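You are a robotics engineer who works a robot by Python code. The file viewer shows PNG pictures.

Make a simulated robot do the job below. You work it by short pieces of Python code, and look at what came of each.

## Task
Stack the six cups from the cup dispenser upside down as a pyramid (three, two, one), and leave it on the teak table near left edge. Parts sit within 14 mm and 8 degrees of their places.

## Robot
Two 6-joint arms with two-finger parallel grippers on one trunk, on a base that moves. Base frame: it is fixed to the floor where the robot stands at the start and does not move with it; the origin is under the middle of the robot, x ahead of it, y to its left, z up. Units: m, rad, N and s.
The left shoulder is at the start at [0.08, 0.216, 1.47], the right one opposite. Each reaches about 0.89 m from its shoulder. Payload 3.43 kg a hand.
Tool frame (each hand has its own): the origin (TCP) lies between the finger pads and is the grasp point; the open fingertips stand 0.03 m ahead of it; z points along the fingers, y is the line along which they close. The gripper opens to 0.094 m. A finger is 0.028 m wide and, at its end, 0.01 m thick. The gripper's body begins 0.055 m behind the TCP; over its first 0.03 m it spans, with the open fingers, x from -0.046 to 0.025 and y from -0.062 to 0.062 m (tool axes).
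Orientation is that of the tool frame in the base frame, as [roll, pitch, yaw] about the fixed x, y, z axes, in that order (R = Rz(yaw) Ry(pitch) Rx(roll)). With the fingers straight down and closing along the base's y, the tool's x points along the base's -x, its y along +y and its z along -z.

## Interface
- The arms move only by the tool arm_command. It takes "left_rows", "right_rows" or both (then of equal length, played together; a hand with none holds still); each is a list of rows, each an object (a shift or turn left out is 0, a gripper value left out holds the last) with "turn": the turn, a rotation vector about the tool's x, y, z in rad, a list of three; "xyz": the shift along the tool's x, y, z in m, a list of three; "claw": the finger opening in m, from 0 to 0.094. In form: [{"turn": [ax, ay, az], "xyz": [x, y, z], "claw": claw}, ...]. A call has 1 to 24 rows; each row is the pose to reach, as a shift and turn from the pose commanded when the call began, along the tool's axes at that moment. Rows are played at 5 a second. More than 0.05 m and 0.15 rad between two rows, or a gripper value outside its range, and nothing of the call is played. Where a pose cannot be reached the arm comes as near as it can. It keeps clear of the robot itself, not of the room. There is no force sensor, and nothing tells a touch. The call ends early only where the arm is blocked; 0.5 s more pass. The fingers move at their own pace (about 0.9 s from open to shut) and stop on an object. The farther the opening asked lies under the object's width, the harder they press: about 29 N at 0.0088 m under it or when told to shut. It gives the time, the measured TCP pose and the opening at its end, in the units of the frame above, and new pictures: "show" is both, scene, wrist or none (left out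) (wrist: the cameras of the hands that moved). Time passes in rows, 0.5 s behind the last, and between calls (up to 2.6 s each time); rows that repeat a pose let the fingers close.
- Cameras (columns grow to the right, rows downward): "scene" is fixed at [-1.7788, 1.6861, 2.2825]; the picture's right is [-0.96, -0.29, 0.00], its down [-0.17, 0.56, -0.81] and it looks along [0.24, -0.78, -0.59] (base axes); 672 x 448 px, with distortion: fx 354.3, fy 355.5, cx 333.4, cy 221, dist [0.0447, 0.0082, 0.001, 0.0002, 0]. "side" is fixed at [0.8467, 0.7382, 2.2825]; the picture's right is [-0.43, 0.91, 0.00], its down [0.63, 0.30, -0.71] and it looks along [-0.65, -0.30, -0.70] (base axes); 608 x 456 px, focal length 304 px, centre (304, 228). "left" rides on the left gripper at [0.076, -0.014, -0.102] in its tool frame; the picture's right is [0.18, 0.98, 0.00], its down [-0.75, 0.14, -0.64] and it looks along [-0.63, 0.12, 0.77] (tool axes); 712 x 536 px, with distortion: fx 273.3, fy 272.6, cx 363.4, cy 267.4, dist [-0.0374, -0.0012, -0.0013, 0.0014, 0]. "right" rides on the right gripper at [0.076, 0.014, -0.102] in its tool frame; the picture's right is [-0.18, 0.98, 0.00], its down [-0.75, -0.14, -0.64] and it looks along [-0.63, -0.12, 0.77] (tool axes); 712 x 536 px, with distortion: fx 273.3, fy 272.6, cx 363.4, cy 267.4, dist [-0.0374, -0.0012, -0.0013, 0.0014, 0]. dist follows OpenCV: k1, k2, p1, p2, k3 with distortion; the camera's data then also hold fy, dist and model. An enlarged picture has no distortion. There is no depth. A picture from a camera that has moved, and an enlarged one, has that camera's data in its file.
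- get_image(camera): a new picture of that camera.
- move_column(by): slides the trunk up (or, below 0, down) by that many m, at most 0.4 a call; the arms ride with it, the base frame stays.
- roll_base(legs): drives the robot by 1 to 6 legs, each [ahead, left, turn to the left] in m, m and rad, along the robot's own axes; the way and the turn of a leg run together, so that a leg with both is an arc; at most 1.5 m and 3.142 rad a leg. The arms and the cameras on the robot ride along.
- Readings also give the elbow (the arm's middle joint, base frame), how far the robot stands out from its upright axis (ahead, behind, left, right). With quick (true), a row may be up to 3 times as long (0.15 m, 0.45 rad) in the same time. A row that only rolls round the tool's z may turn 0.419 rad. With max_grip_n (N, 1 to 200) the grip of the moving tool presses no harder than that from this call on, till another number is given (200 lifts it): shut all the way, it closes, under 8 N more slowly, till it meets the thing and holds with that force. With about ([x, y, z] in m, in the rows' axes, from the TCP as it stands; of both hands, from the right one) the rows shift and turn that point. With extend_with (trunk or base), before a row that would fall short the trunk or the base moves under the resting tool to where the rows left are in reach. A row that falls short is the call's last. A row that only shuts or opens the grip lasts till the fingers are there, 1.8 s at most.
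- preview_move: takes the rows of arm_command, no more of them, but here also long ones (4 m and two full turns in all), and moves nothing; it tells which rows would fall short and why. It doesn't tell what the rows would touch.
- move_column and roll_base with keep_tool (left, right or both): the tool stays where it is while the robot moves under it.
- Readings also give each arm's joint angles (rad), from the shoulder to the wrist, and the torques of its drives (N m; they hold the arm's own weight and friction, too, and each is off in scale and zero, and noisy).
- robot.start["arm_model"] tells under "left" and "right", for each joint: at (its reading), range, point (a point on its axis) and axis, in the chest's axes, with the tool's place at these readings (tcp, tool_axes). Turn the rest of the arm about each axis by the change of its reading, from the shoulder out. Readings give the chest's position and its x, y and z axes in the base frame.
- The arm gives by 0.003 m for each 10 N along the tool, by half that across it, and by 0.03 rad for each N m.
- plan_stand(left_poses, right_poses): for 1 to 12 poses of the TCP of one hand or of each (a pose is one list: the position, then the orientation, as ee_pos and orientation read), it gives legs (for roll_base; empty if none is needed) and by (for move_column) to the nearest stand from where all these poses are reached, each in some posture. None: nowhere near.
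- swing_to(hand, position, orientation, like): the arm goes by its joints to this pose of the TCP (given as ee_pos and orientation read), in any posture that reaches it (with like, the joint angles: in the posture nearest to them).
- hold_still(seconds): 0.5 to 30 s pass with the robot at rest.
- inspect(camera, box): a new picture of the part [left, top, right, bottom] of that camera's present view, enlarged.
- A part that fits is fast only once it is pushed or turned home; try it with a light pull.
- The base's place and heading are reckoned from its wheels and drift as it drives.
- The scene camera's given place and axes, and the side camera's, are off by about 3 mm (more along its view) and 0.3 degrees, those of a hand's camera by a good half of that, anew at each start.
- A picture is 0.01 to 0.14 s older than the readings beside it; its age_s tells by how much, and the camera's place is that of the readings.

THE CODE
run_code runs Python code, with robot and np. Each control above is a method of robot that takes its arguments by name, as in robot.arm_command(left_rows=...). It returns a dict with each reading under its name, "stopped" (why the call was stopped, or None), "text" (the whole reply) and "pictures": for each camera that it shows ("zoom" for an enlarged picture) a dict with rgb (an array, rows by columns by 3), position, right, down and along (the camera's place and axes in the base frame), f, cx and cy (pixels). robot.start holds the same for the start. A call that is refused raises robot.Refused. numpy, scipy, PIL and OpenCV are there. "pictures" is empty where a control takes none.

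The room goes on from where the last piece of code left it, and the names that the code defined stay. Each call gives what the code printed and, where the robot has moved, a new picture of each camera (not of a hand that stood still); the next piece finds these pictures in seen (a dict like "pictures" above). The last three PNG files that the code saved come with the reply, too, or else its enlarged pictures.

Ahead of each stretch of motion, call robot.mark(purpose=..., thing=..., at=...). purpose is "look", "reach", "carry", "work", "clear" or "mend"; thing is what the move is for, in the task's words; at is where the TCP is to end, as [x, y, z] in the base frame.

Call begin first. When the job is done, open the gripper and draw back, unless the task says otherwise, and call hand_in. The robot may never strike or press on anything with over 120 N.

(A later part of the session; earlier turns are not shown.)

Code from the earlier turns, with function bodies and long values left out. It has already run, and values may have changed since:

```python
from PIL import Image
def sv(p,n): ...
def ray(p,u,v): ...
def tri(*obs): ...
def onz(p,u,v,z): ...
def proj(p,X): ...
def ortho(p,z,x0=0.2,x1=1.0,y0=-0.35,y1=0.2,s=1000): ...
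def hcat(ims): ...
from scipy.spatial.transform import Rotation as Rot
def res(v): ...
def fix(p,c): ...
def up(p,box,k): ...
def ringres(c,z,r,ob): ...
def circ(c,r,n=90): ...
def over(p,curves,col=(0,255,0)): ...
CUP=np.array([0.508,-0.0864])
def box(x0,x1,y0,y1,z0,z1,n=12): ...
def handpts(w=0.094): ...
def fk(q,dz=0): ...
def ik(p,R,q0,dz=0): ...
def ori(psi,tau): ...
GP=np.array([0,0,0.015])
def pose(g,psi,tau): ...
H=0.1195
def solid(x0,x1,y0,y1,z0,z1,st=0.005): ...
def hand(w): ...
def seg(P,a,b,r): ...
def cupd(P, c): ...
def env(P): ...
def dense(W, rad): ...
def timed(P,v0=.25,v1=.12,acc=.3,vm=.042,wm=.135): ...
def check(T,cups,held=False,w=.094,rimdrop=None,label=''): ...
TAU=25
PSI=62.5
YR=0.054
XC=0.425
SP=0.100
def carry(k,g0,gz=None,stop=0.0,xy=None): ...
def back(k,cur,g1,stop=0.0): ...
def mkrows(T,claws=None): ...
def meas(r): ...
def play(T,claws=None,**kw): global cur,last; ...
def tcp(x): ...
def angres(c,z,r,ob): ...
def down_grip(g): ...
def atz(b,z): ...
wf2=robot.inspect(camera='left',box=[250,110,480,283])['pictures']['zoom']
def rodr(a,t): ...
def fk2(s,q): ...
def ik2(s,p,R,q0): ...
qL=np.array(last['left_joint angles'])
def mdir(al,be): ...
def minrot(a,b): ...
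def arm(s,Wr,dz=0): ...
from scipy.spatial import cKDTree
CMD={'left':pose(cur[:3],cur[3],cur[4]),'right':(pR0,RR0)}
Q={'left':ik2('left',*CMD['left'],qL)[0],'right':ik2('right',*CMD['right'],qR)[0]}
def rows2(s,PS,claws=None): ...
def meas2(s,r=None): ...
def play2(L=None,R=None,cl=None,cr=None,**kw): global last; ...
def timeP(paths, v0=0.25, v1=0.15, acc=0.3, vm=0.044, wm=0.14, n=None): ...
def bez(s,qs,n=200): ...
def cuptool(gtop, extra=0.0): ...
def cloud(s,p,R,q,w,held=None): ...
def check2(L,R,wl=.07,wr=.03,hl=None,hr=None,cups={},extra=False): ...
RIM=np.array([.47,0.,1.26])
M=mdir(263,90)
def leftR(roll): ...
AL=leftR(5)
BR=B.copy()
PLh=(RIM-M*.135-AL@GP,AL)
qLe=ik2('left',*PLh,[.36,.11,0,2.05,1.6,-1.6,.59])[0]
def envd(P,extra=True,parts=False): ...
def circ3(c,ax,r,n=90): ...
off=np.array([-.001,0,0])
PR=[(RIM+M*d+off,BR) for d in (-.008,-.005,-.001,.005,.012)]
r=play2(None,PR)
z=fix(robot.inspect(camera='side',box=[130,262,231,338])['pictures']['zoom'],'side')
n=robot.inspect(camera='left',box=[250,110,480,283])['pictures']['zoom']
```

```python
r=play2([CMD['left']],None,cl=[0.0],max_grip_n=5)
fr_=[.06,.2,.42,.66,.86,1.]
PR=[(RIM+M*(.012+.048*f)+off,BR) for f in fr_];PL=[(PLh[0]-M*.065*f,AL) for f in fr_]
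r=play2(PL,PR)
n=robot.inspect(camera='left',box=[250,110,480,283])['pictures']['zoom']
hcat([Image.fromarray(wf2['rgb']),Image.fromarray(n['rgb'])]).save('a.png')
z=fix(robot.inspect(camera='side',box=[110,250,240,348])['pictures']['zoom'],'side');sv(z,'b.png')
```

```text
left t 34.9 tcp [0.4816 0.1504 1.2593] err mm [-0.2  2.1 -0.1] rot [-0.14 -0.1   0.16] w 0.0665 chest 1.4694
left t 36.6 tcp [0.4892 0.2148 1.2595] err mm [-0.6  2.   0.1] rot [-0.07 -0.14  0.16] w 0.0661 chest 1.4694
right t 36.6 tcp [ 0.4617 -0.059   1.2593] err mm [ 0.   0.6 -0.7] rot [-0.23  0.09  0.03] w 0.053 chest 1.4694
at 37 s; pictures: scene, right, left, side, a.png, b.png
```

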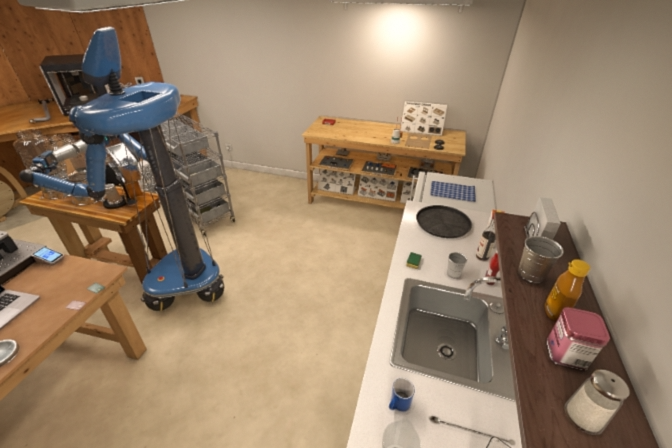

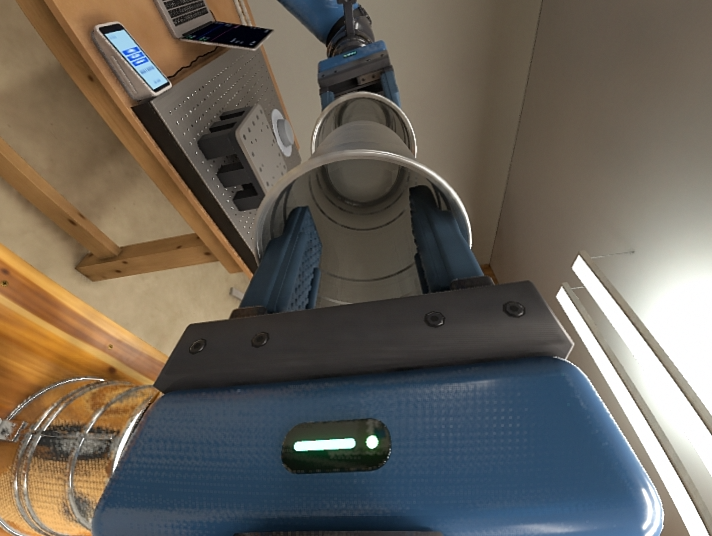

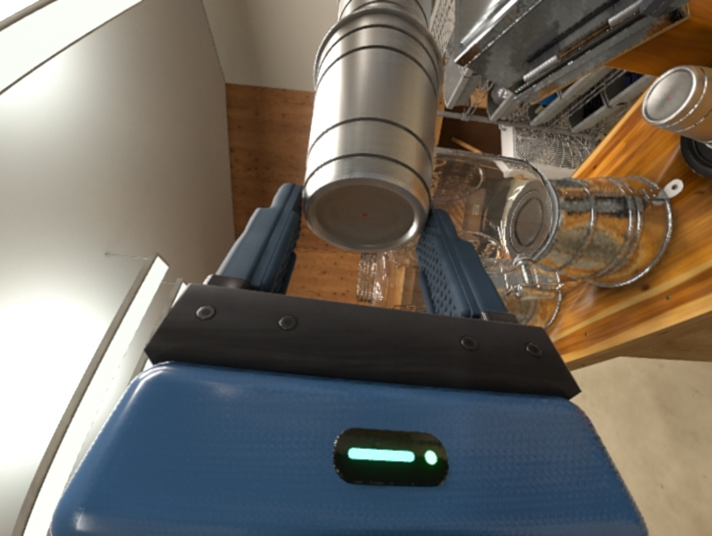

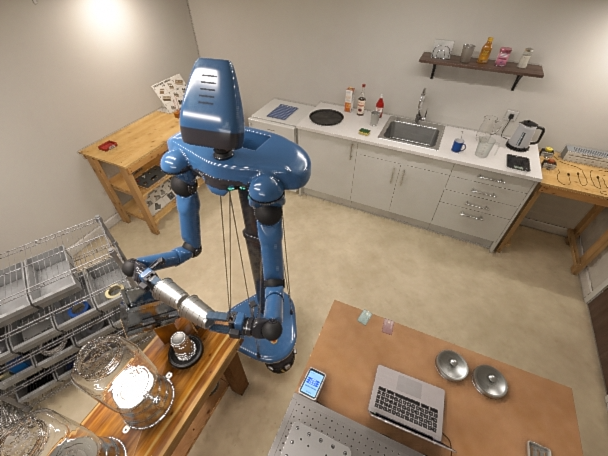

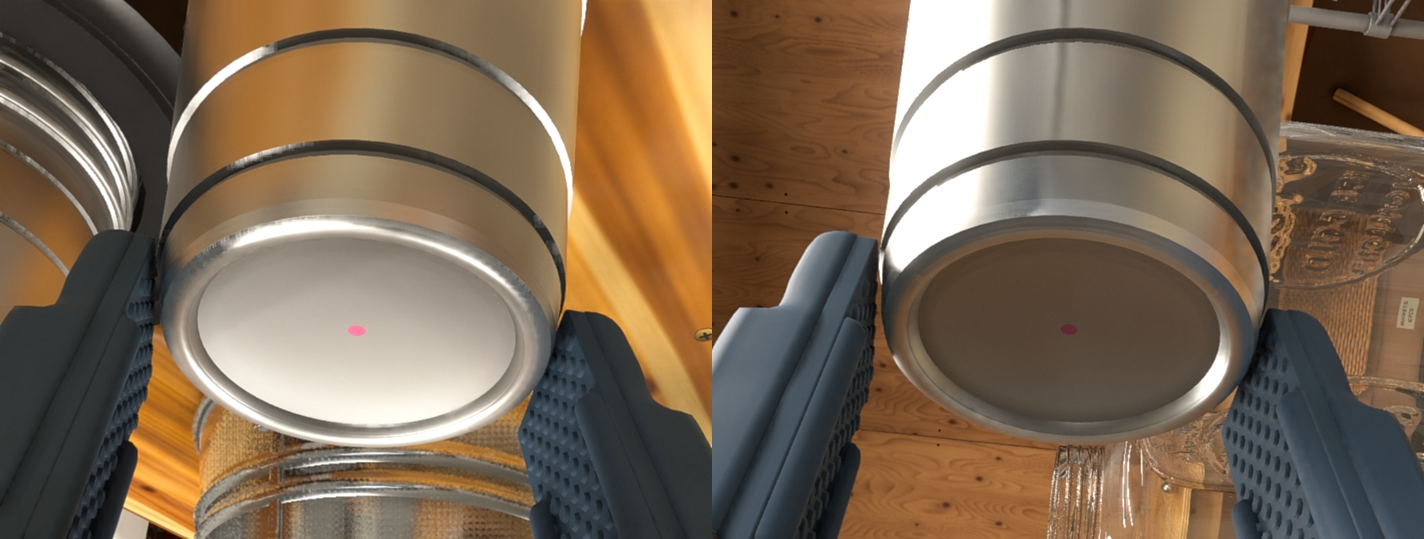

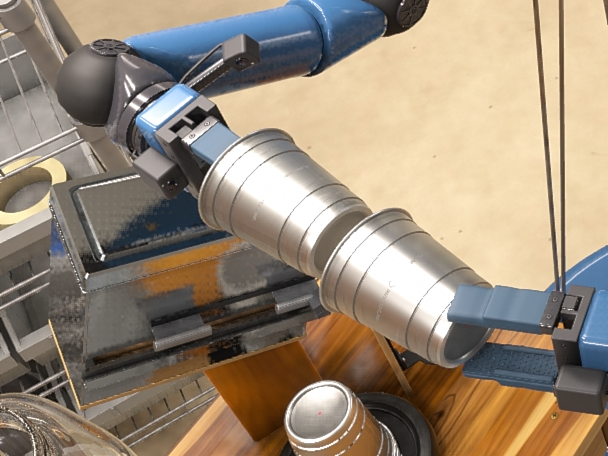

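```python
HR=np.concatenate([circ([0,0,-.010+h],r_,40) for h,r_ in[(0,.048),(.03,.042),(.06,.04),(.09,.0375),(H,.034),(H,.02)]])
HL=cuptool(.0065)
def line(a,b,n=60):
    (p,A),(q,B_)=a,b;rv=Rot.from_matrix(A.T@B_).as_rotvec();return [(p+(q-p)*t,A@Rot.from_rotvec(rv*t).as_matrix()) for t in np.linspace(0,1,n)]
def to_place(g,psi,lift=.04,via=.14,back=.03):
    g=np.array(g);up_=pose(g+[0,0,lift],psi,TAU)
    q1=ik2('left',CMD['left'][0]-M*back,CMD['left'][1],Q['left'])[0]
    q3=ik2('left',*up_,qL)[0];q2=ik2('left',*pose(g+[0,.01,lift+via],psi,TAU),q3)[0]
    return bez('left',[Q['left'],q1,q2,q3])+line(up_,pose(g,psi,TAU))[1:]
g1=[XC+SP,YR,.874]
(PL,)=timeP([to_place(g1,135)],v0=.25,v1=.08,acc=.25)
check2(PL,None,wr=.053,hl=HL,hr=HR)
print(np.array([p for p,_ in PL]).round(3)[-8:])
```

```text
18 rows
  margL [0.276, 0.271, 0.271, 0.276, 0.286, 0.299, 0.316, 0.337, 0.362, 0.393, 0.432, 0.482, 0.545, 0.627, 0.698, 0.756, 0.795, 0.815]
  margR [0.427, 0.427, 0.427, 0.427, 0.427, 0.427, 0.427, 0.427, 0.427, 0.427, 0.427, 0.427, 0.427, 0.427, 0.427, 0.427, 0.427, 0.427]
  envL [0.15, 0.137, 0.121, 0.106, 0.096, 0.089, 0.085, 0.084, 0.084, 0.056, 0.04, 0.043, 0.048, 0.05, 0.036, 0.017, 0.004, 0.0]
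  envR [0.085, 0.085, 0.085, 0.085, 0.085, 0.085, 0.085, 0.085, 0.085, 0.085, 0.085, 0.085, 0.085, 0.085, 0.085, 0.085, 0.085, 0.085]
  L-R [0.022, 0.009, 0.009, 0.043, 0.068, 0.077, 0.086, 0.086, 0.082, 0.08, 0.085, 0.073, 0.071, 0.088, 0.109, 0.127, 0.139, 0.146]
  cups [1.0, 1.0, 1.0, 1.0, 1.0, 1.0, 1.0, 1.0, 1.0, 1.0, 1.0, 1.0, 1.0, 1.0, 1.0, 1.0, 1.0, 1.0]
  [-0.25  0.1   0.    1.46  0.23 -1.19 -0.58] [ 0.13  0.11  0.    2.06  1.58 -1.58  0.59]
[[0.534 0.075 1.03 ]
 [0.532 0.068 1.006]
 [0.529 0.062 0.98 ]
 [0.525 0.059 0.95 ]
 [0.521 0.058 0.925]
 [0.521 0.058 0.907]
 [0.521 0.058 0.894]
 [0.521 0.058 0.888]]
at 37 s; pictures: none, as the robot has not moved
```

```python
(PL,)=timeP([to_place(g1,135,back=.085)],v0=.25,v1=.08,acc=.25)
check2(PL,None,wr=.053,hl=HL,hr=HR)
robot.mark(purpose='carry',thing='first cup, to the far place of the bottom row',at=[float(v) for v in PL[-1][0]])
r=play2(PL,None)
n0=robot.inspect(camera='left',box=[260,0,500,260])['pictures']['zoom']
robot.mark(purpose='clear',thing='first cup',at=[float(v) for v in PL[-1][0]])
r=play2([PL[-1]],None,cl=[0.088])
n1=robot.inspect(camera='left',box=[260,0,500,260])['pictures']['zoom']
hcat([Image.fromarray(n0['rgb']),Image.fromarray(n1['rgb'])]).save('a.png')
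n=robot.inspect(camera='left',box=[250,110,480,283])['pictures']['zoom']
hcat([Image.fromarray(wf2['rgb']),Image.fromarray(n['rgb'])]).save('b.png')
```

```text
18 rows
  margL [0.26, 0.24, 0.233, 0.236, 0.247, 0.262, 0.283, 0.308, 0.338, 0.374, 0.417, 0.471, 0.538, 0.623, 0.696, 0.755, 0.795, 0.815]
  margR [0.427, 0.427, 0.427, 0.427, 0.427, 0.427, 0.427, 0.427, 0.427, 0.427, 0.427, 0.427, 0.427, 0.427, 0.427, 0.427, 0.427, 0.427]
  envL [0.156, 0.146, 0.13, 0.113, 0.101, 0.092, 0.088, 0.086, 0.085, 0.061, 0.045, 0.046, 0.049, 0.05, 0.036, 0.017, 0.005, 0.0]
  envR [0.085, 0.085, 0.085, 0.085, 0.085, 0.085, 0.085, 0.085, 0.085, 0.085, 0.085, 0.085, 0.085, 0.085, 0.085, 0.085, 0.085, 0.085]
  L-R [0.036, 0.031, 0.015, 0.047, 0.081, 0.094, 0.1, 0.1, 0.094, 0.088, 0.091, 0.077, 0.072, 0.087, 0.109, 0.127, 0.139, 0.146]
  cups [1.0, 1.0, 1.0, 1.0, 1.0, 1.0, 1.0, 1.0, 1.0, 1.0, 1.0, 1.0, 1.0, 1.0, 1.0, 1.0, 1.0, 1.0]
  [-0.25  0.1   0.    1.46  0.23 -1.19 -0.58] [ 0.13  0.11  0.    2.06  1.58 -1.58  0.59]
left t 40.6 tcp [0.5199 0.0588 0.8872] err mm [-0.6  0.3 -0.4] rot [ 0.01  0.34 -0.01] w 0.0661 chest 1.4694
left t 41.3 tcp [0.5197 0.0586 0.8871] err mm [-0.8  0.1 -0.5] rot [ 0.15 -0.04  0.11] w 0.0885 chest 1.4694
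at 41 s; pictures: scene, left, side, a.png, b.png
```

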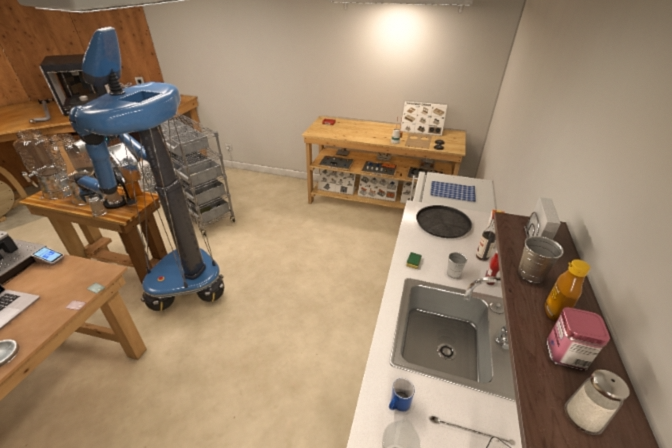

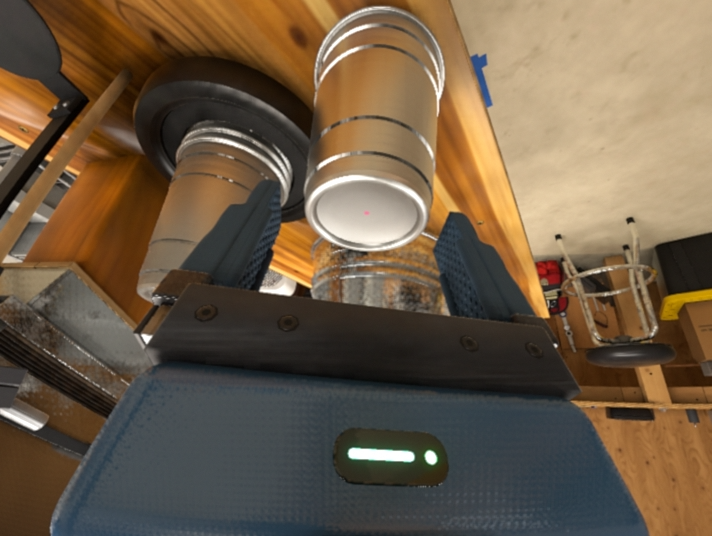

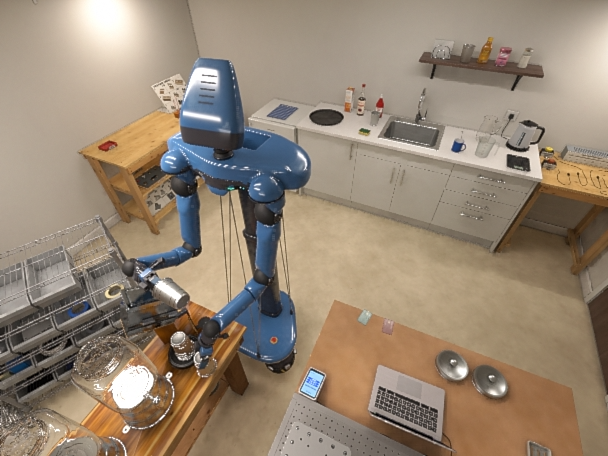

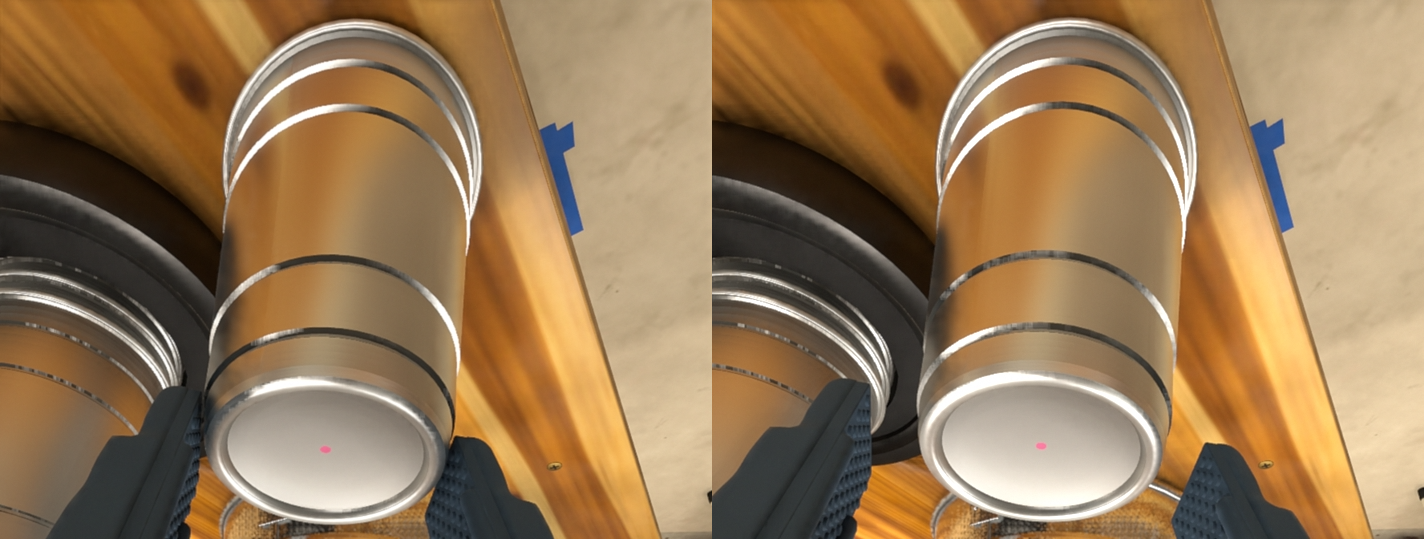

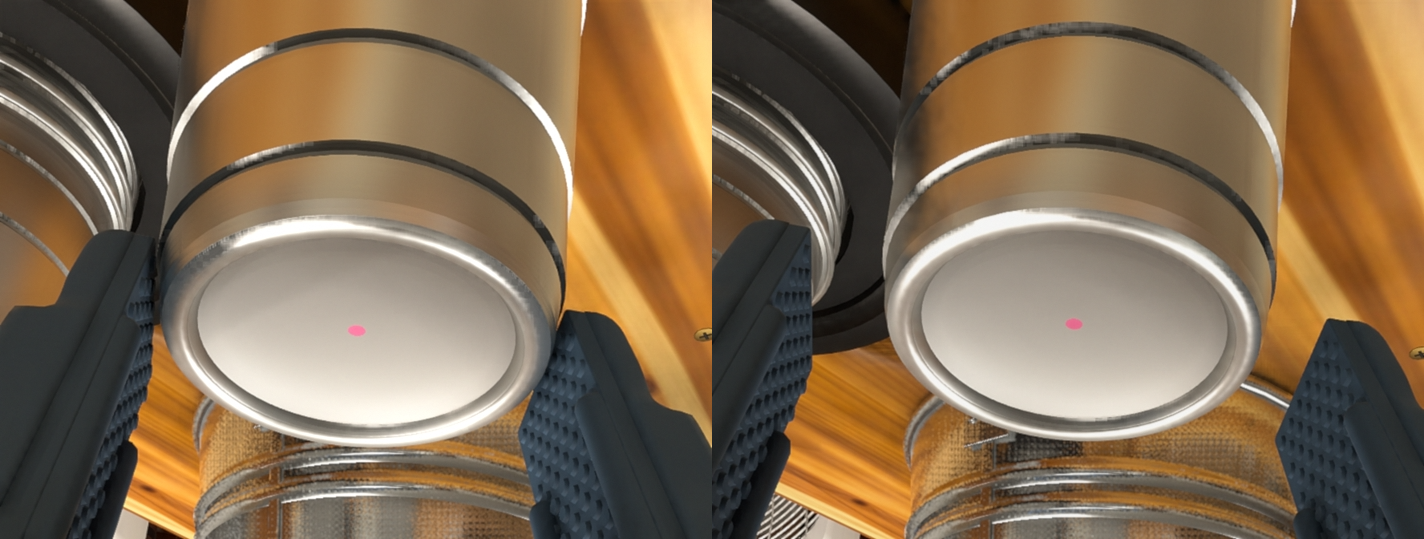

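```python
BASE2=RIM+M*(.068-.118)+off*0
def from_place(target,qt,lift=.035,via=.13,back=.06):
    p,R=CMD['left'];up_=(p+[0,0,lift],R)
    q0_=ik2('left',*up_,Q['left'])[0];q1=ik2('left',p+[0,.02,lift+via],R,q0_)[0]
    q3=ik2('left',*target,qt)[0];q2=ik2('left',target[0]-M*back,target[1],q3)[0]
    return line(CMD['left'],up_)+bez('left',[q0_,q1,q2,q3])[1:]
D2=.012
pre=(BASE2-M*.035-AL@GP,AL)
(PL,)=timeP([from_place(pre,qLe)],v0=.3,v1=.2)
check2(PL,None,wl=.094,wr=.053,hr=HR,cups={'a':[.524,.054,.749]})
robot.mark(purpose='reach',thing='second cup, on the right hand',at=[float(v) for v in BASE2+M*D2-AL@GP])
r=play2(PL,None,cl=[.094]+[None]*(len(PL)-1))
n=robot.inspect(camera='left',box=[250,0,510,240])['pictures']['zoom'];lb=n
PROF=[(.002,.0312),(.0128,.0357),(.034,.0378),(.0865,.0424),(.106,.0439),(.1165,.047)]
over(n,[circ3(BASE2+M*h,M,r_,60) for h,r_ in PROF]).save('a.png')
```

```text
16 rows
  margL [0.754, 0.657, 0.557, 0.502, 0.468, 0.444, 0.429, 0.419, 0.415, 0.416, 0.423, 0.435, 0.452, 0.472, 0.486, 0.467]
  margR [0.427, 0.427, 0.427, 0.427, 0.427, 0.427, 0.427, 0.427, 0.427, 0.427, 0.427, 0.427, 0.427, 0.427, 0.427, 0.427]
  envL [0.051, 0.056, 0.085, 0.112, 0.128, 0.129, 0.13, 0.133, 0.137, 0.144, 0.153, 0.164, 0.172, 0.177, 0.18, 0.178]
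  envR [0.085, 0.085, 0.085, 0.085, 0.085, 0.085, 0.085, 0.085, 0.085, 0.085, 0.085, 0.085, 0.085, 0.085, 0.085, 0.085]
  L-R [0.127, 0.097, 0.075, 0.078, 0.084, 0.07, 0.066, 0.052, 0.042, 0.026, 0.008, 0.01, 0.017, 0.024, 0.026, 0.021]
  cups [0.013, 0.04, 0.077, 0.101, 0.119, 0.137, 0.156, 0.176, 0.198, 0.221, 0.247, 0.273, 0.296, 0.313, 0.325, 0.33]
  [ 0.23  0.05  0.    2.1   1.56 -1.48  0.5 ] [ 0.13  0.11  0.    2.06  1.58 -1.58  0.59]
left t 44.9 tcp [0.4754 0.0998 1.2593] err mm [-0.3  1.2 -0.1] rot [-0.03 -0.07  0.17] w 0.0938 chest 1.4694
at 45 s; pictures: scene, left, side, a.png
```

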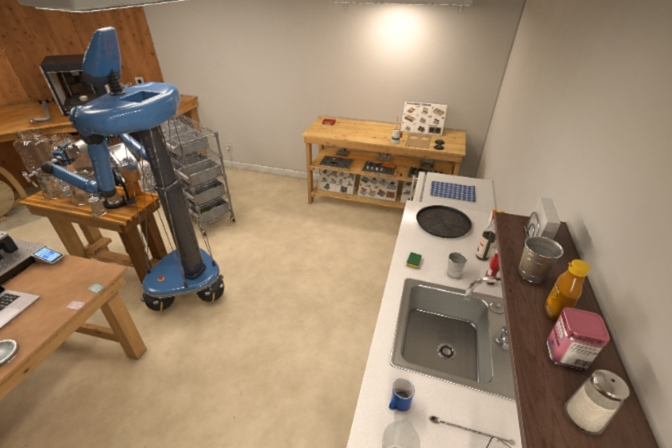

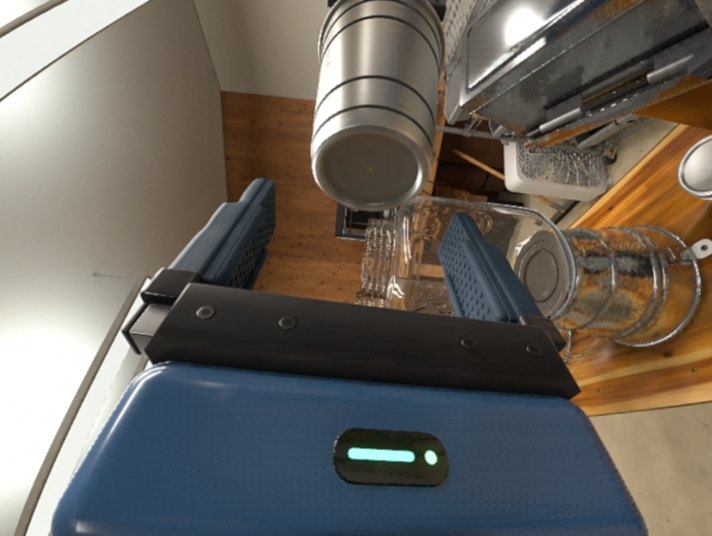

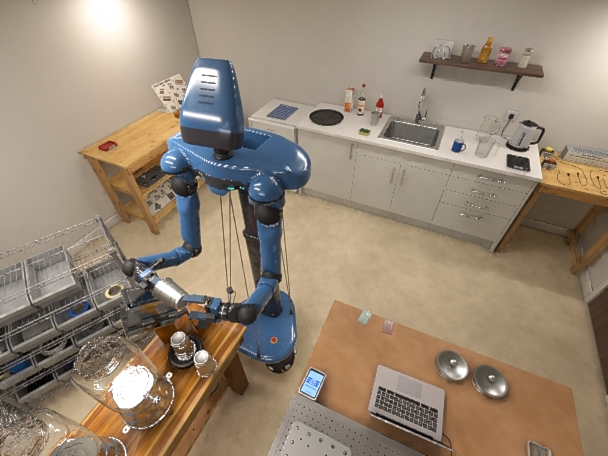

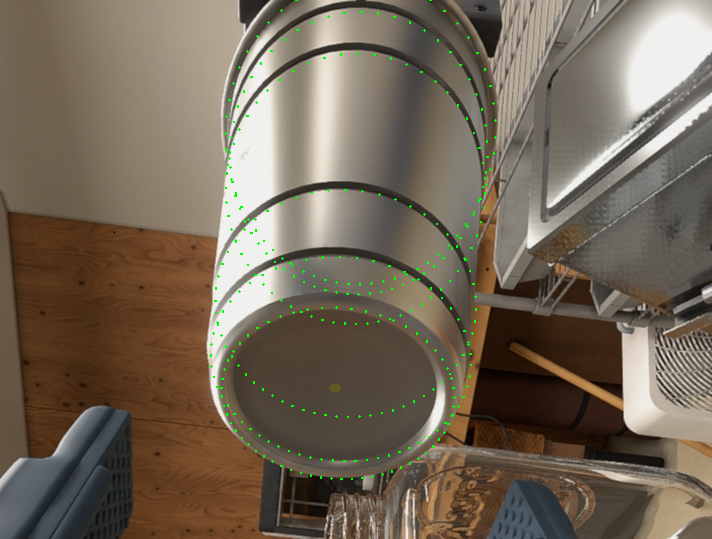

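```python
adj=np.array([-.0005,-.001,.0008])
PL=[(BASE2+M*d-AL@GP+adj,AL) for d in (-.024,-.006,.006,D2,D2)]
r=play2(PL,None,cl=[None,None,.084,None,0.0],max_grip_n=4)
n0=robot.inspect(camera='left',box=[260,0,500,300])['pictures']['zoom']
assert .066<r['left_width']<.077
PR=[(RIM+M*d+off,BR) for d in (.06,.066,.085,.11,.132,.145)]
robot.mark(purpose='clear',thing='second cup: right hand lets go',at=[float(v) for v in PR[-1][0]])
r=play2(None,PR,cr=[.036]+[None]*5)
print(r['left_width'])
n1=robot.inspect(camera='left',box=[260,0,500,300])['pictures']['zoom']
hcat([Image.fromarray(n0['rgb']),Image.fromarray(n1['rgb'])]).save('a.png')
```

```text
left t 47.3 tcp [0.4697 0.0523 1.2592] err mm [ 0.2  1.3 -1. ] rot [0.08 0.15 0.18] w 0.073 chest 1.4694
right t 50.1 tcp [ 0.451  -0.144   1.2607] err mm [-0.3 -0.1  0.7] rot [ 0.    0.12 -0.08] w 0.036 chest 1.4694
0.0699
at 50 s; pictures: scene, right, left, side, a.png
```

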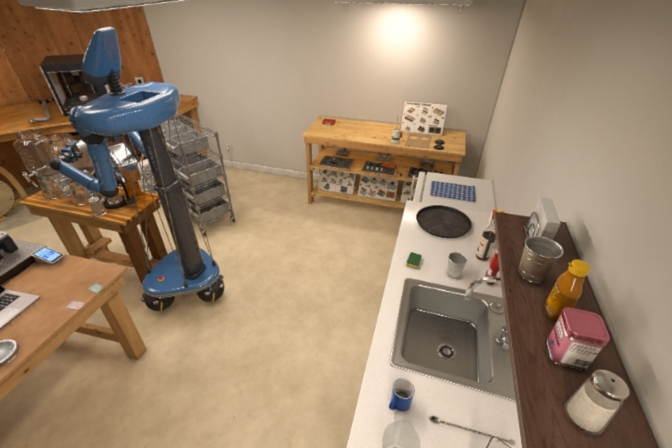

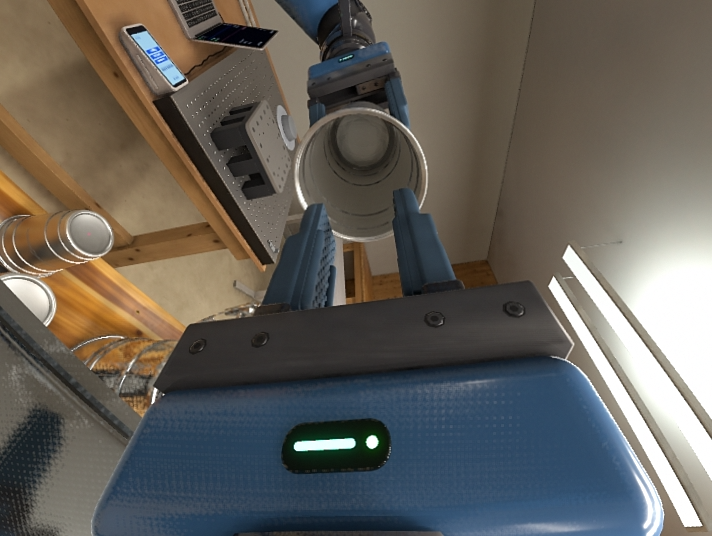

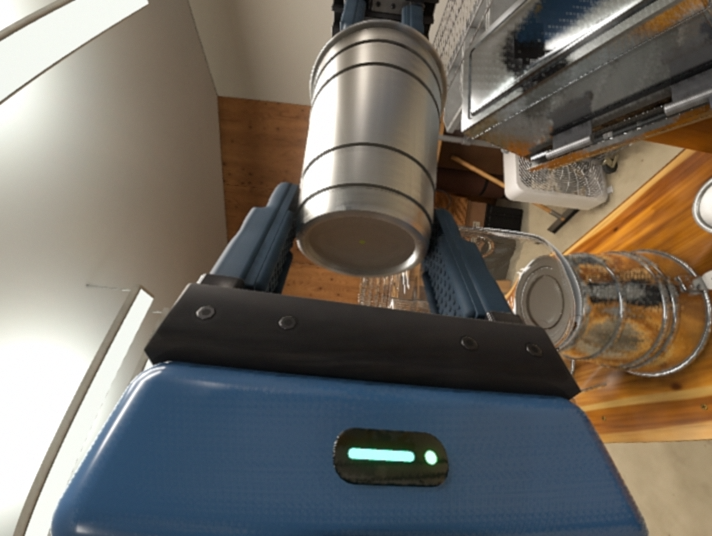

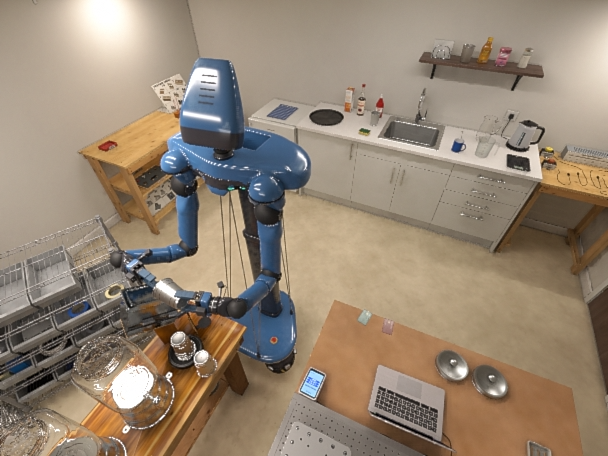

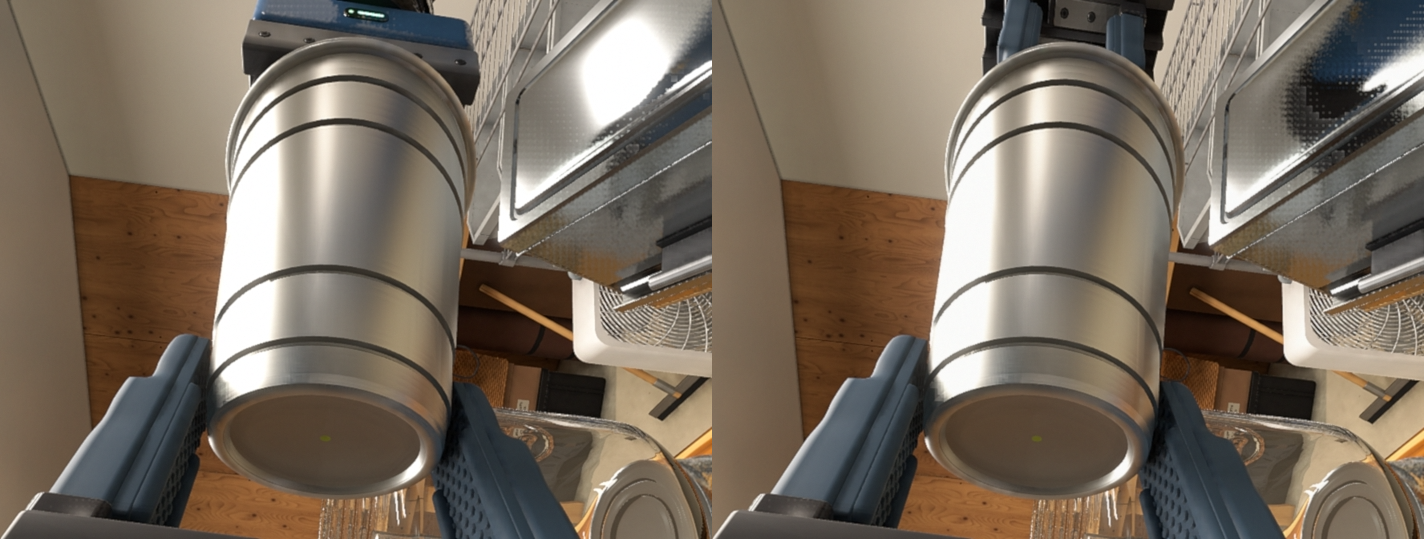

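```python
def toolcam(pic,r=None):
    # picture with its camera expressed in the upright cup frame of the hand (origin g, psi=0)
    p,R=meas2('left',r);Rv=ori(0,TAU);q=dict(pic);T_=Rv@R.T
    q['position']=T_@(pic['position']-p-R@GP)
    for k in('right','down','along'):q[k]=T_@pic[k]
    return q
TC=toolcam(robot.get_image(camera='left')['pictures']['left'])
print(TC['position'].round(4))
for d in (-.0075,-.0065,0,.01,.012,.014,.022,.0237):
    print(d,proj(TC,[[0,0,d-.0055]]).round(1),[proj(TC,circ([0,0,d-h],r_))[:,1].min().round(1) for h,r_ in PROF[1:]])
n=robot.inspect(camera='left',box=[280,0,480,290])['pictures']['zoom'];nt=toolcam(n)
over(up(nt,(150,0,560,539),2),[circ([0,0,.011-h],r_,60) for h,r_ in PROF]).save('a.png')
z=fix(robot.inspect(camera='side',box=[150,315,251,391])['pictures']['zoom'],'side');zu=up(z,(100,80,420,400),3)
over(zu,[circ([.5245,.054,.8675-h],r_,60) for h,r_ in PROF]+[circ([*CUP,.8995-h],r_,60) for h,r_ in PROF]).save('b.png')
```

```text
[0.119  0.0155 0.0745]
-0.0075 [[367.6 215.9]] [np.float64(152.3), np.float64(115.9), np.float64(45.1), np.float64(24.4), np.float64(9.4)]
-0.0065 [[367.5 217.4]] [np.float64(154.0), np.float64(117.4), np.float64(46.1), np.float64(25.3), np.float64(10.2)]
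0 [[366.6 227.6]] [np.float64(165.0), np.float64(126.8), np.float64(52.5), np.float64(30.9), np.float64(15.4)]
0.01 [[365.1 244.1]] [np.float64(183.2), np.float64(142.3), np.float64(63.0), np.float64(40.1), np.float64(23.8)]
0.012 [[364.8 247.5]] [np.float64(187.1), np.float64(145.5), np.float64(65.2), np.float64(42.0), np.float64(25.6)]
0.014 [[364.5 251. ]] [np.float64(190.9), np.float64(148.8), np.float64(67.5), np.float64(43.9), np.float64(27.4)]
0.022 [[363.2 265.3]] [np.float64(207.1), np.float64(162.6), np.float64(76.7), np.float64(51.9), np.float64(34.8)]
0.0237 [[363.  268.4]] [np.float64(210.7), np.float64(165.6), np.float64(78.7), np.float64(53.7), np.float64(36.4)]
at 50 s; pictures: a.png, b.png
```

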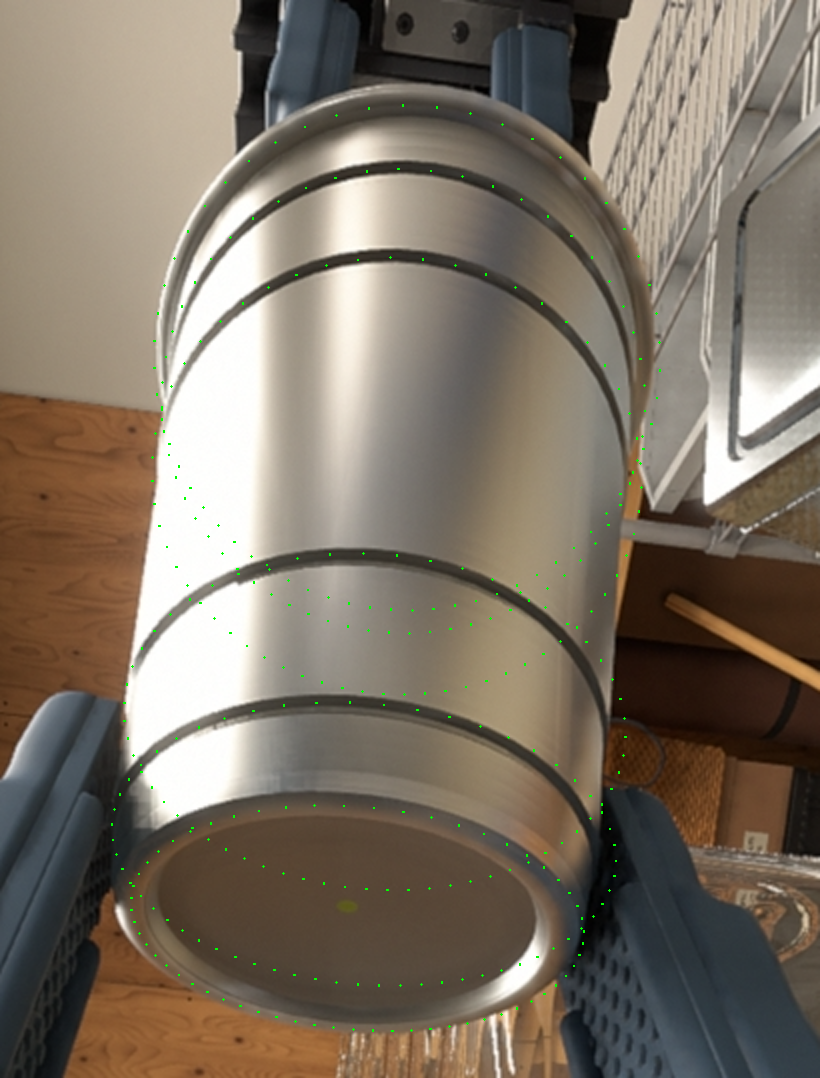

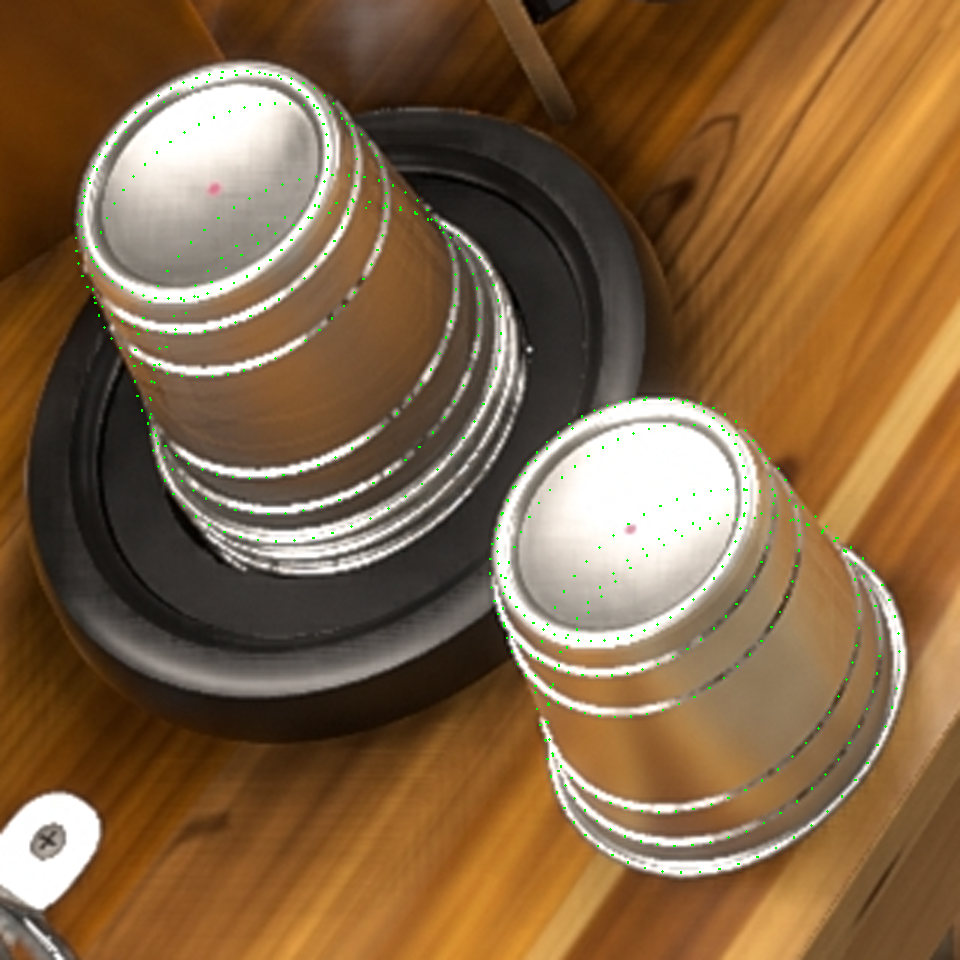

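```python
def gate(L,R=None,wl=.07,wr=.036,hl=None,hr=None,cups={},skip_end=3,skip_start=0,lim=.008):
    n=len(L or R);L=L or [CMD['left']]*n;R=R or [CMD['right']]*n;ql,qr=Q['left'],Q['right'];o=[]
    for (pl,Rl),(pr,Rr) in zip(L,R):
        ql,ml=ik2('left',pl,Rl,ql);qr,mr=ik2('right',pr,Rr,qr)
        a,fa=cloud('left',pl,Rl,ql,wl,hl);b,fb=cloud('right',pr,Rr,qr,wr,hr)
        cd=min([min(cupd(a,np.array(c)).min(),cupd(b,np.array(c)).min(),cupd(fa,np.array(c)).min()-.045) for c in cups.values()]+[1])
        o.append([ml,min(envd(a).min(),envd(fa).min()-.045),min(cKDTree(a).query(b)[0].min(),cKDTree(fa).query(b)[0].min()-.045),cd])
    o=np.array(o);print(n,'rows')
    for nm,c in zip(('margL','envL','L-R','cups'),o.T):print(' ',nm,(c*(1 if nm=='margL' else 1000)).round(2 if nm=='margL' else 0).tolist())
    oo=o[skip_start:n-skip_end]
    assert o[:,0].min()>.02 and oo[:,1:].min()>lim,'path too tight'
CUPS={'a':[.5245,.054,.748]}
g2=[.4245,YR,.8565];HL=cuptool(-.0095)
(PL,)=timeP([to_place(g2,135,lift=.05,via=.16,back=.02)],v0=.25,v1=.08,acc=.25)
gate(PL,hl=HL,cups=CUPS)
robot.mark(purpose='carry',thing='second cup, to the middle of the bottom row',at=[float(v) for v in PL[-1][0]])
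r=play2(PL,None)
n0=robot.inspect(camera='left',box=[260,0,500,300])['pictures']['zoom']
robot.mark(purpose='clear',thing='second cup',at=[float(v) for v in PL[-1][0]])
r=play2([PL[-1]],None,cl=[0.09])
n1=robot.inspect(camera='left',box=[260,0,500,300])['pictures']['zoom']
hcat([Image.fromarray(n0['rgb']),Image.fromarray(n1['rgb'])]).save('a.png')
```

```text
18 rows
  margL [0.42, 0.42, 0.42, 0.41, 0.41, 0.41, 0.41, 0.42, 0.44, 0.45, 0.47, 0.51, 0.58, 0.67, 0.74, 0.81, 0.85, 0.87]
  envL [125.0, 126.0, 107.0, 91.0, 78.0, 63.0, 51.0, 57.0, 37.0, 33.0, 40.0, 49.0, 63.0, 61.0, 36.0, 16.0, 3.0, 0.0]
  L-R [41.0, 34.0, 24.0, 36.0, 73.0, 106.0, 120.0, 137.0, 156.0, 167.0, 182.0, 198.0, 214.0, 224.0, 236.0, 246.0, 253.0, 257.0]
  cups [335.0, 322.0, 296.0, 261.0, 227.0, 193.0, 160.0, 128.0, 98.0, 69.0, 41.0, 13.0, 7.0, 10.0, 10.0, 9.0, 6.0, 4.0]
Traceback (most recent call last):
  File "code41", line 16, in <module>
    gate(PL,hl=HL,cups=CUPS)
    ~~~~^^^^^^^^^^^^^^^^^^^^
  File "code41", line 12, in gate
    assert o[:,0].min()>.02 and oo[:,1:].min()>lim,'path too tight'
           ^^^^^^^^^^^^^^^^^^^^^^^^^^^^^^^^^^^^^^^
AssertionError: path too tight
at 50 s; pictures: none, as the robot has not moved
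```

```python
def to_place(g,psi,lift=.04,via=(0,.01,.14),back=.03):
    g=np.array(g);up_=pose(g+[0,0,lift],psi,TAU)
    q1=ik2('left',CMD['left'][0]-M*back,CMD['left'][1],Q['left'])[0]
    q3=ik2('left',*up_,qL)[0];q2=ik2('left',*pose(g+[0,0,lift]+via,psi,TAU),q3)[0]
    return bez('left',[Q['left'],q1,q2,q3])+line(up_,pose(g,psi,TAU))[1:]
(PL,)=timeP([to_place(g2,135,lift=.05,via=(-.035,.015,.17),back=.03)],v0=.25,v1=.08,acc=.25)
gate(PL,hl=HL,cups=CUPS)
robot.mark(purpose='carry',thing='second cup, to the middle of the bottom row',at=[float(v) for v in PL[-1][0]])
r=play2(PL,None)
n0=robot.inspect(camera='left',box=[260,0,500,300])['pictures']['zoom']
robot.mark(purpose='clear',thing='second cup',at=[float(v) for v in PL[-1][0]])
r=play2([PL[-1]],None,cl=[0.09])
n1=robot.inspect(camera='left',box=[260,0,500,300])['pictures']['zoom']
hcat([Image.fromarray(n0['rgb']),Image.fromarray(n1['rgb'])]).save('a.png')
```

```text
18 rows
  margL [0.42, 0.42, 0.4, 0.39, 0.38, 0.38, 0.38, 0.38, 0.39, 0.41, 0.44, 0.49, 0.58, 0.66, 0.74, 0.8, 0.85, 0.87]
  envL [126.0, 128.0, 109.0, 92.0, 80.0, 64.0, 48.0, 52.0, 38.0, 30.0, 46.0, 58.0, 68.0, 62.0, 36.0, 16.0, 3.0, 0.0]
  L-R [43.0, 36.0, 26.0, 36.0, 72.0, 105.0, 118.0, 137.0, 156.0, 169.0, 185.0, 199.0, 216.0, 225.0, 236.0, 246.0, 253.0, 257.0]
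  cups [336.0, 322.0, 297.0, 263.0, 229.0, 197.0, 165.0, 135.0, 105.0, 78.0, 51.0, 24.0, 15.0, 12.0, 10.0, 9.0, 6.0, 4.0]
left t 54.1 tcp [0.4196 0.0589 0.8698] err mm [-0.4  0.4 -0.3] rot [-0.04  0.15 -0.25] w 0.0699 chest 1.4694
left t 54.8 tcp [0.4189 0.0592 0.8698] err mm [-1.1  0.7 -0.3] rot [-0.04  0.15 -0.25] w 0.09 chest 1.4694
at 55 s; pictures: scene, left, side, a.png
```

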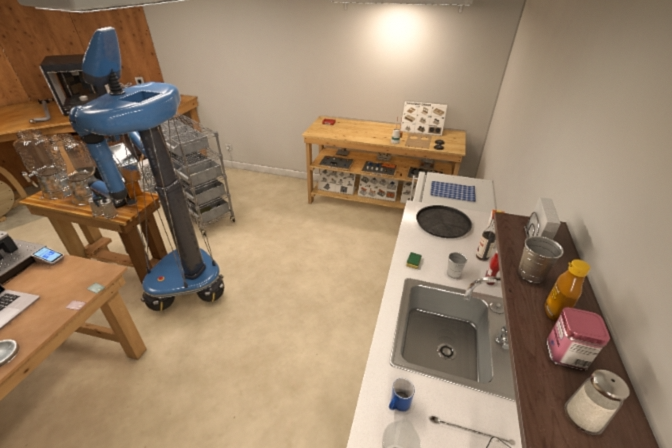

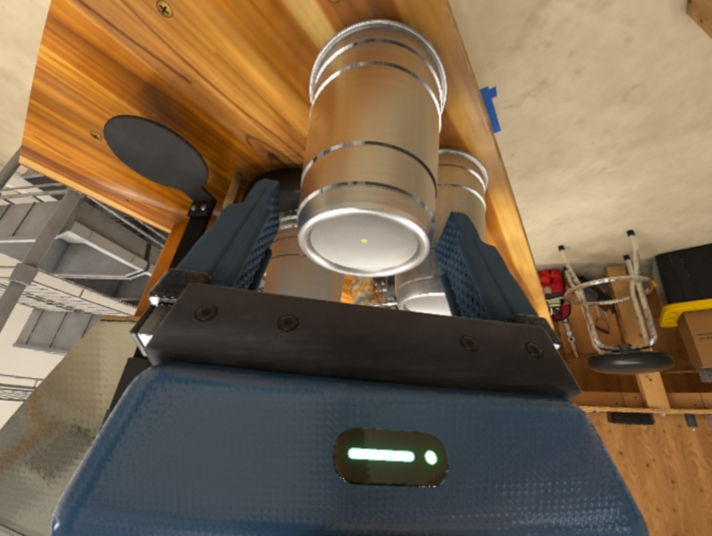

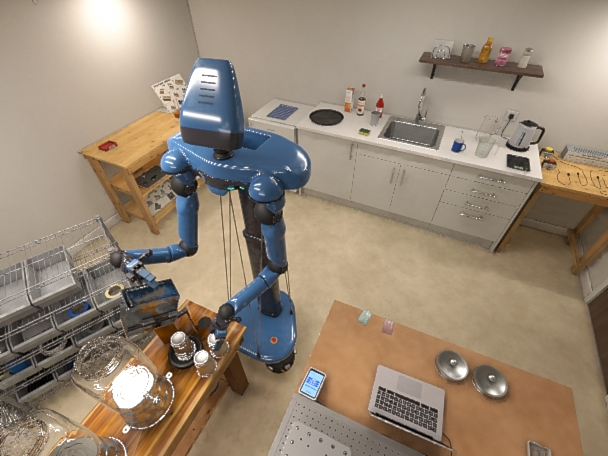

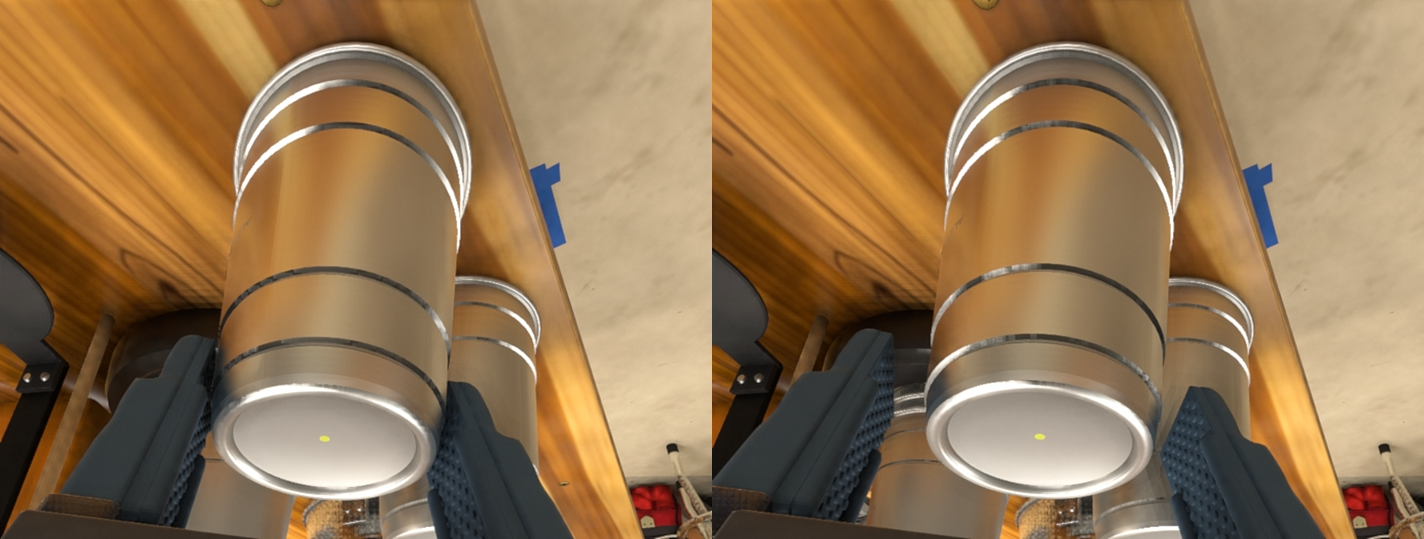

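```python
CUPS['b']=[.4243,.054,.748]
D3=.008;GD=np.array([*CUP,.899-D3])
def P5(T):return [pose(x[:3],x[3],x[4]) for x in T]
def to_disp(c5,rise=.055,hz=None):
    c5=np.array(c5,float);a=c5[:3]+[0,0,rise];hz=hz or max(GD[2]+.065,a[2])
    W=[c5,[*a,c5[3],TAU],[GD[0]-.01,GD[1]+.02,hz,PSI+3,TAU],[GD[0],GD[1],GD[2]+.025,PSI,TAU],[*GD,PSI,TAU]]
    return P5(timed(dense(W,[.025,.03,.01]),v0=.3,v1=.15))
def fetch(c5,N=2,**kw):
    PL=to_disp(c5,**kw);gate(PL,wl=.094,cups=CUPS,skip_end=0,lim=.006)
    robot.mark(purpose='reach',thing='top cup in the cup dispenser',at=[float(v) for v in PL[-1][0]])
    r=play2(PL+[PL[-1]],None,cl=[None,None,.094]+[None]*(len(PL)-4)+[.086,0.0],max_grip_n=N)
    return r
r=fetch([*g2,135,TAU])
n0=robot.inspect(camera='left',box=[260,0,500,300])['pictures']['zoom'];sv(n0,'a.png')
def lift(dz=.14):
    return P5(timed(dense([[*GD,PSI,TAU],[GD[0],GD[1],GD[2]+dz,PSI,TAU]],[]),v0=.06,v1=.3,acc=.12))
if .066<r['left_width']<.075:
    robot.mark(purpose='carry',thing='third cup, to the near place of the bottom row',at=tcp([.3245,YR,.8575,135,TAU]))
    r=play2(lift(),None)
    n1=robot.inspect(camera='left',box=[260,0,500,300])['pictures']['zoom']
    hcat([Image.fromarray(n0['rgb']),Image.fromarray(n1['rgb'])]).save('a.png')
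    z=fix(robot.inspect(camera='side',box=[135,300,236,376])['pictures']['zoom'],'side');sv(z,'b.png')
```

```text
15 rows
  margL [0.81, 0.72, 0.65, 0.6, 0.55, 0.51, 0.46, 0.42, 0.38, 0.35, 0.34, 0.38, 0.46, 0.51, 0.55]
  envL [81.0, 80.0, 72.0, 64.0, 57.0, 51.0, 40.0, 34.0, 32.0, 31.0, 30.0, 18.0, 11.0, 11.0, 10.0]
  L-R [247.0, 232.0, 217.0, 205.0, 194.0, 182.0, 171.0, 160.0, 149.0, 137.0, 129.0, 126.0, 131.0, 139.0, 143.0]
  cups [11.0, 19.0, 32.0, 35.0, 39.0, 44.0, 51.0, 65.0, 72.0, 79.0, 84.0, 84.0, 83.0, 77.0, 73.0]
left t 60.7 tcp [ 0.5103 -0.0806  0.9048] err mm [-0.6  0.2  0.2] rot [0.33 0.1  0.01] w 0.0731 chest 1.4694
left t 63.0 tcp [ 0.5096 -0.0808  1.0432] err mm [-1.3 -0.  -1.4] rot [-0.15 -0.08 -0.04] w 0.0598 chest 1.4694
at 64 s; pictures: scene, left, side, a.png, b.png
```

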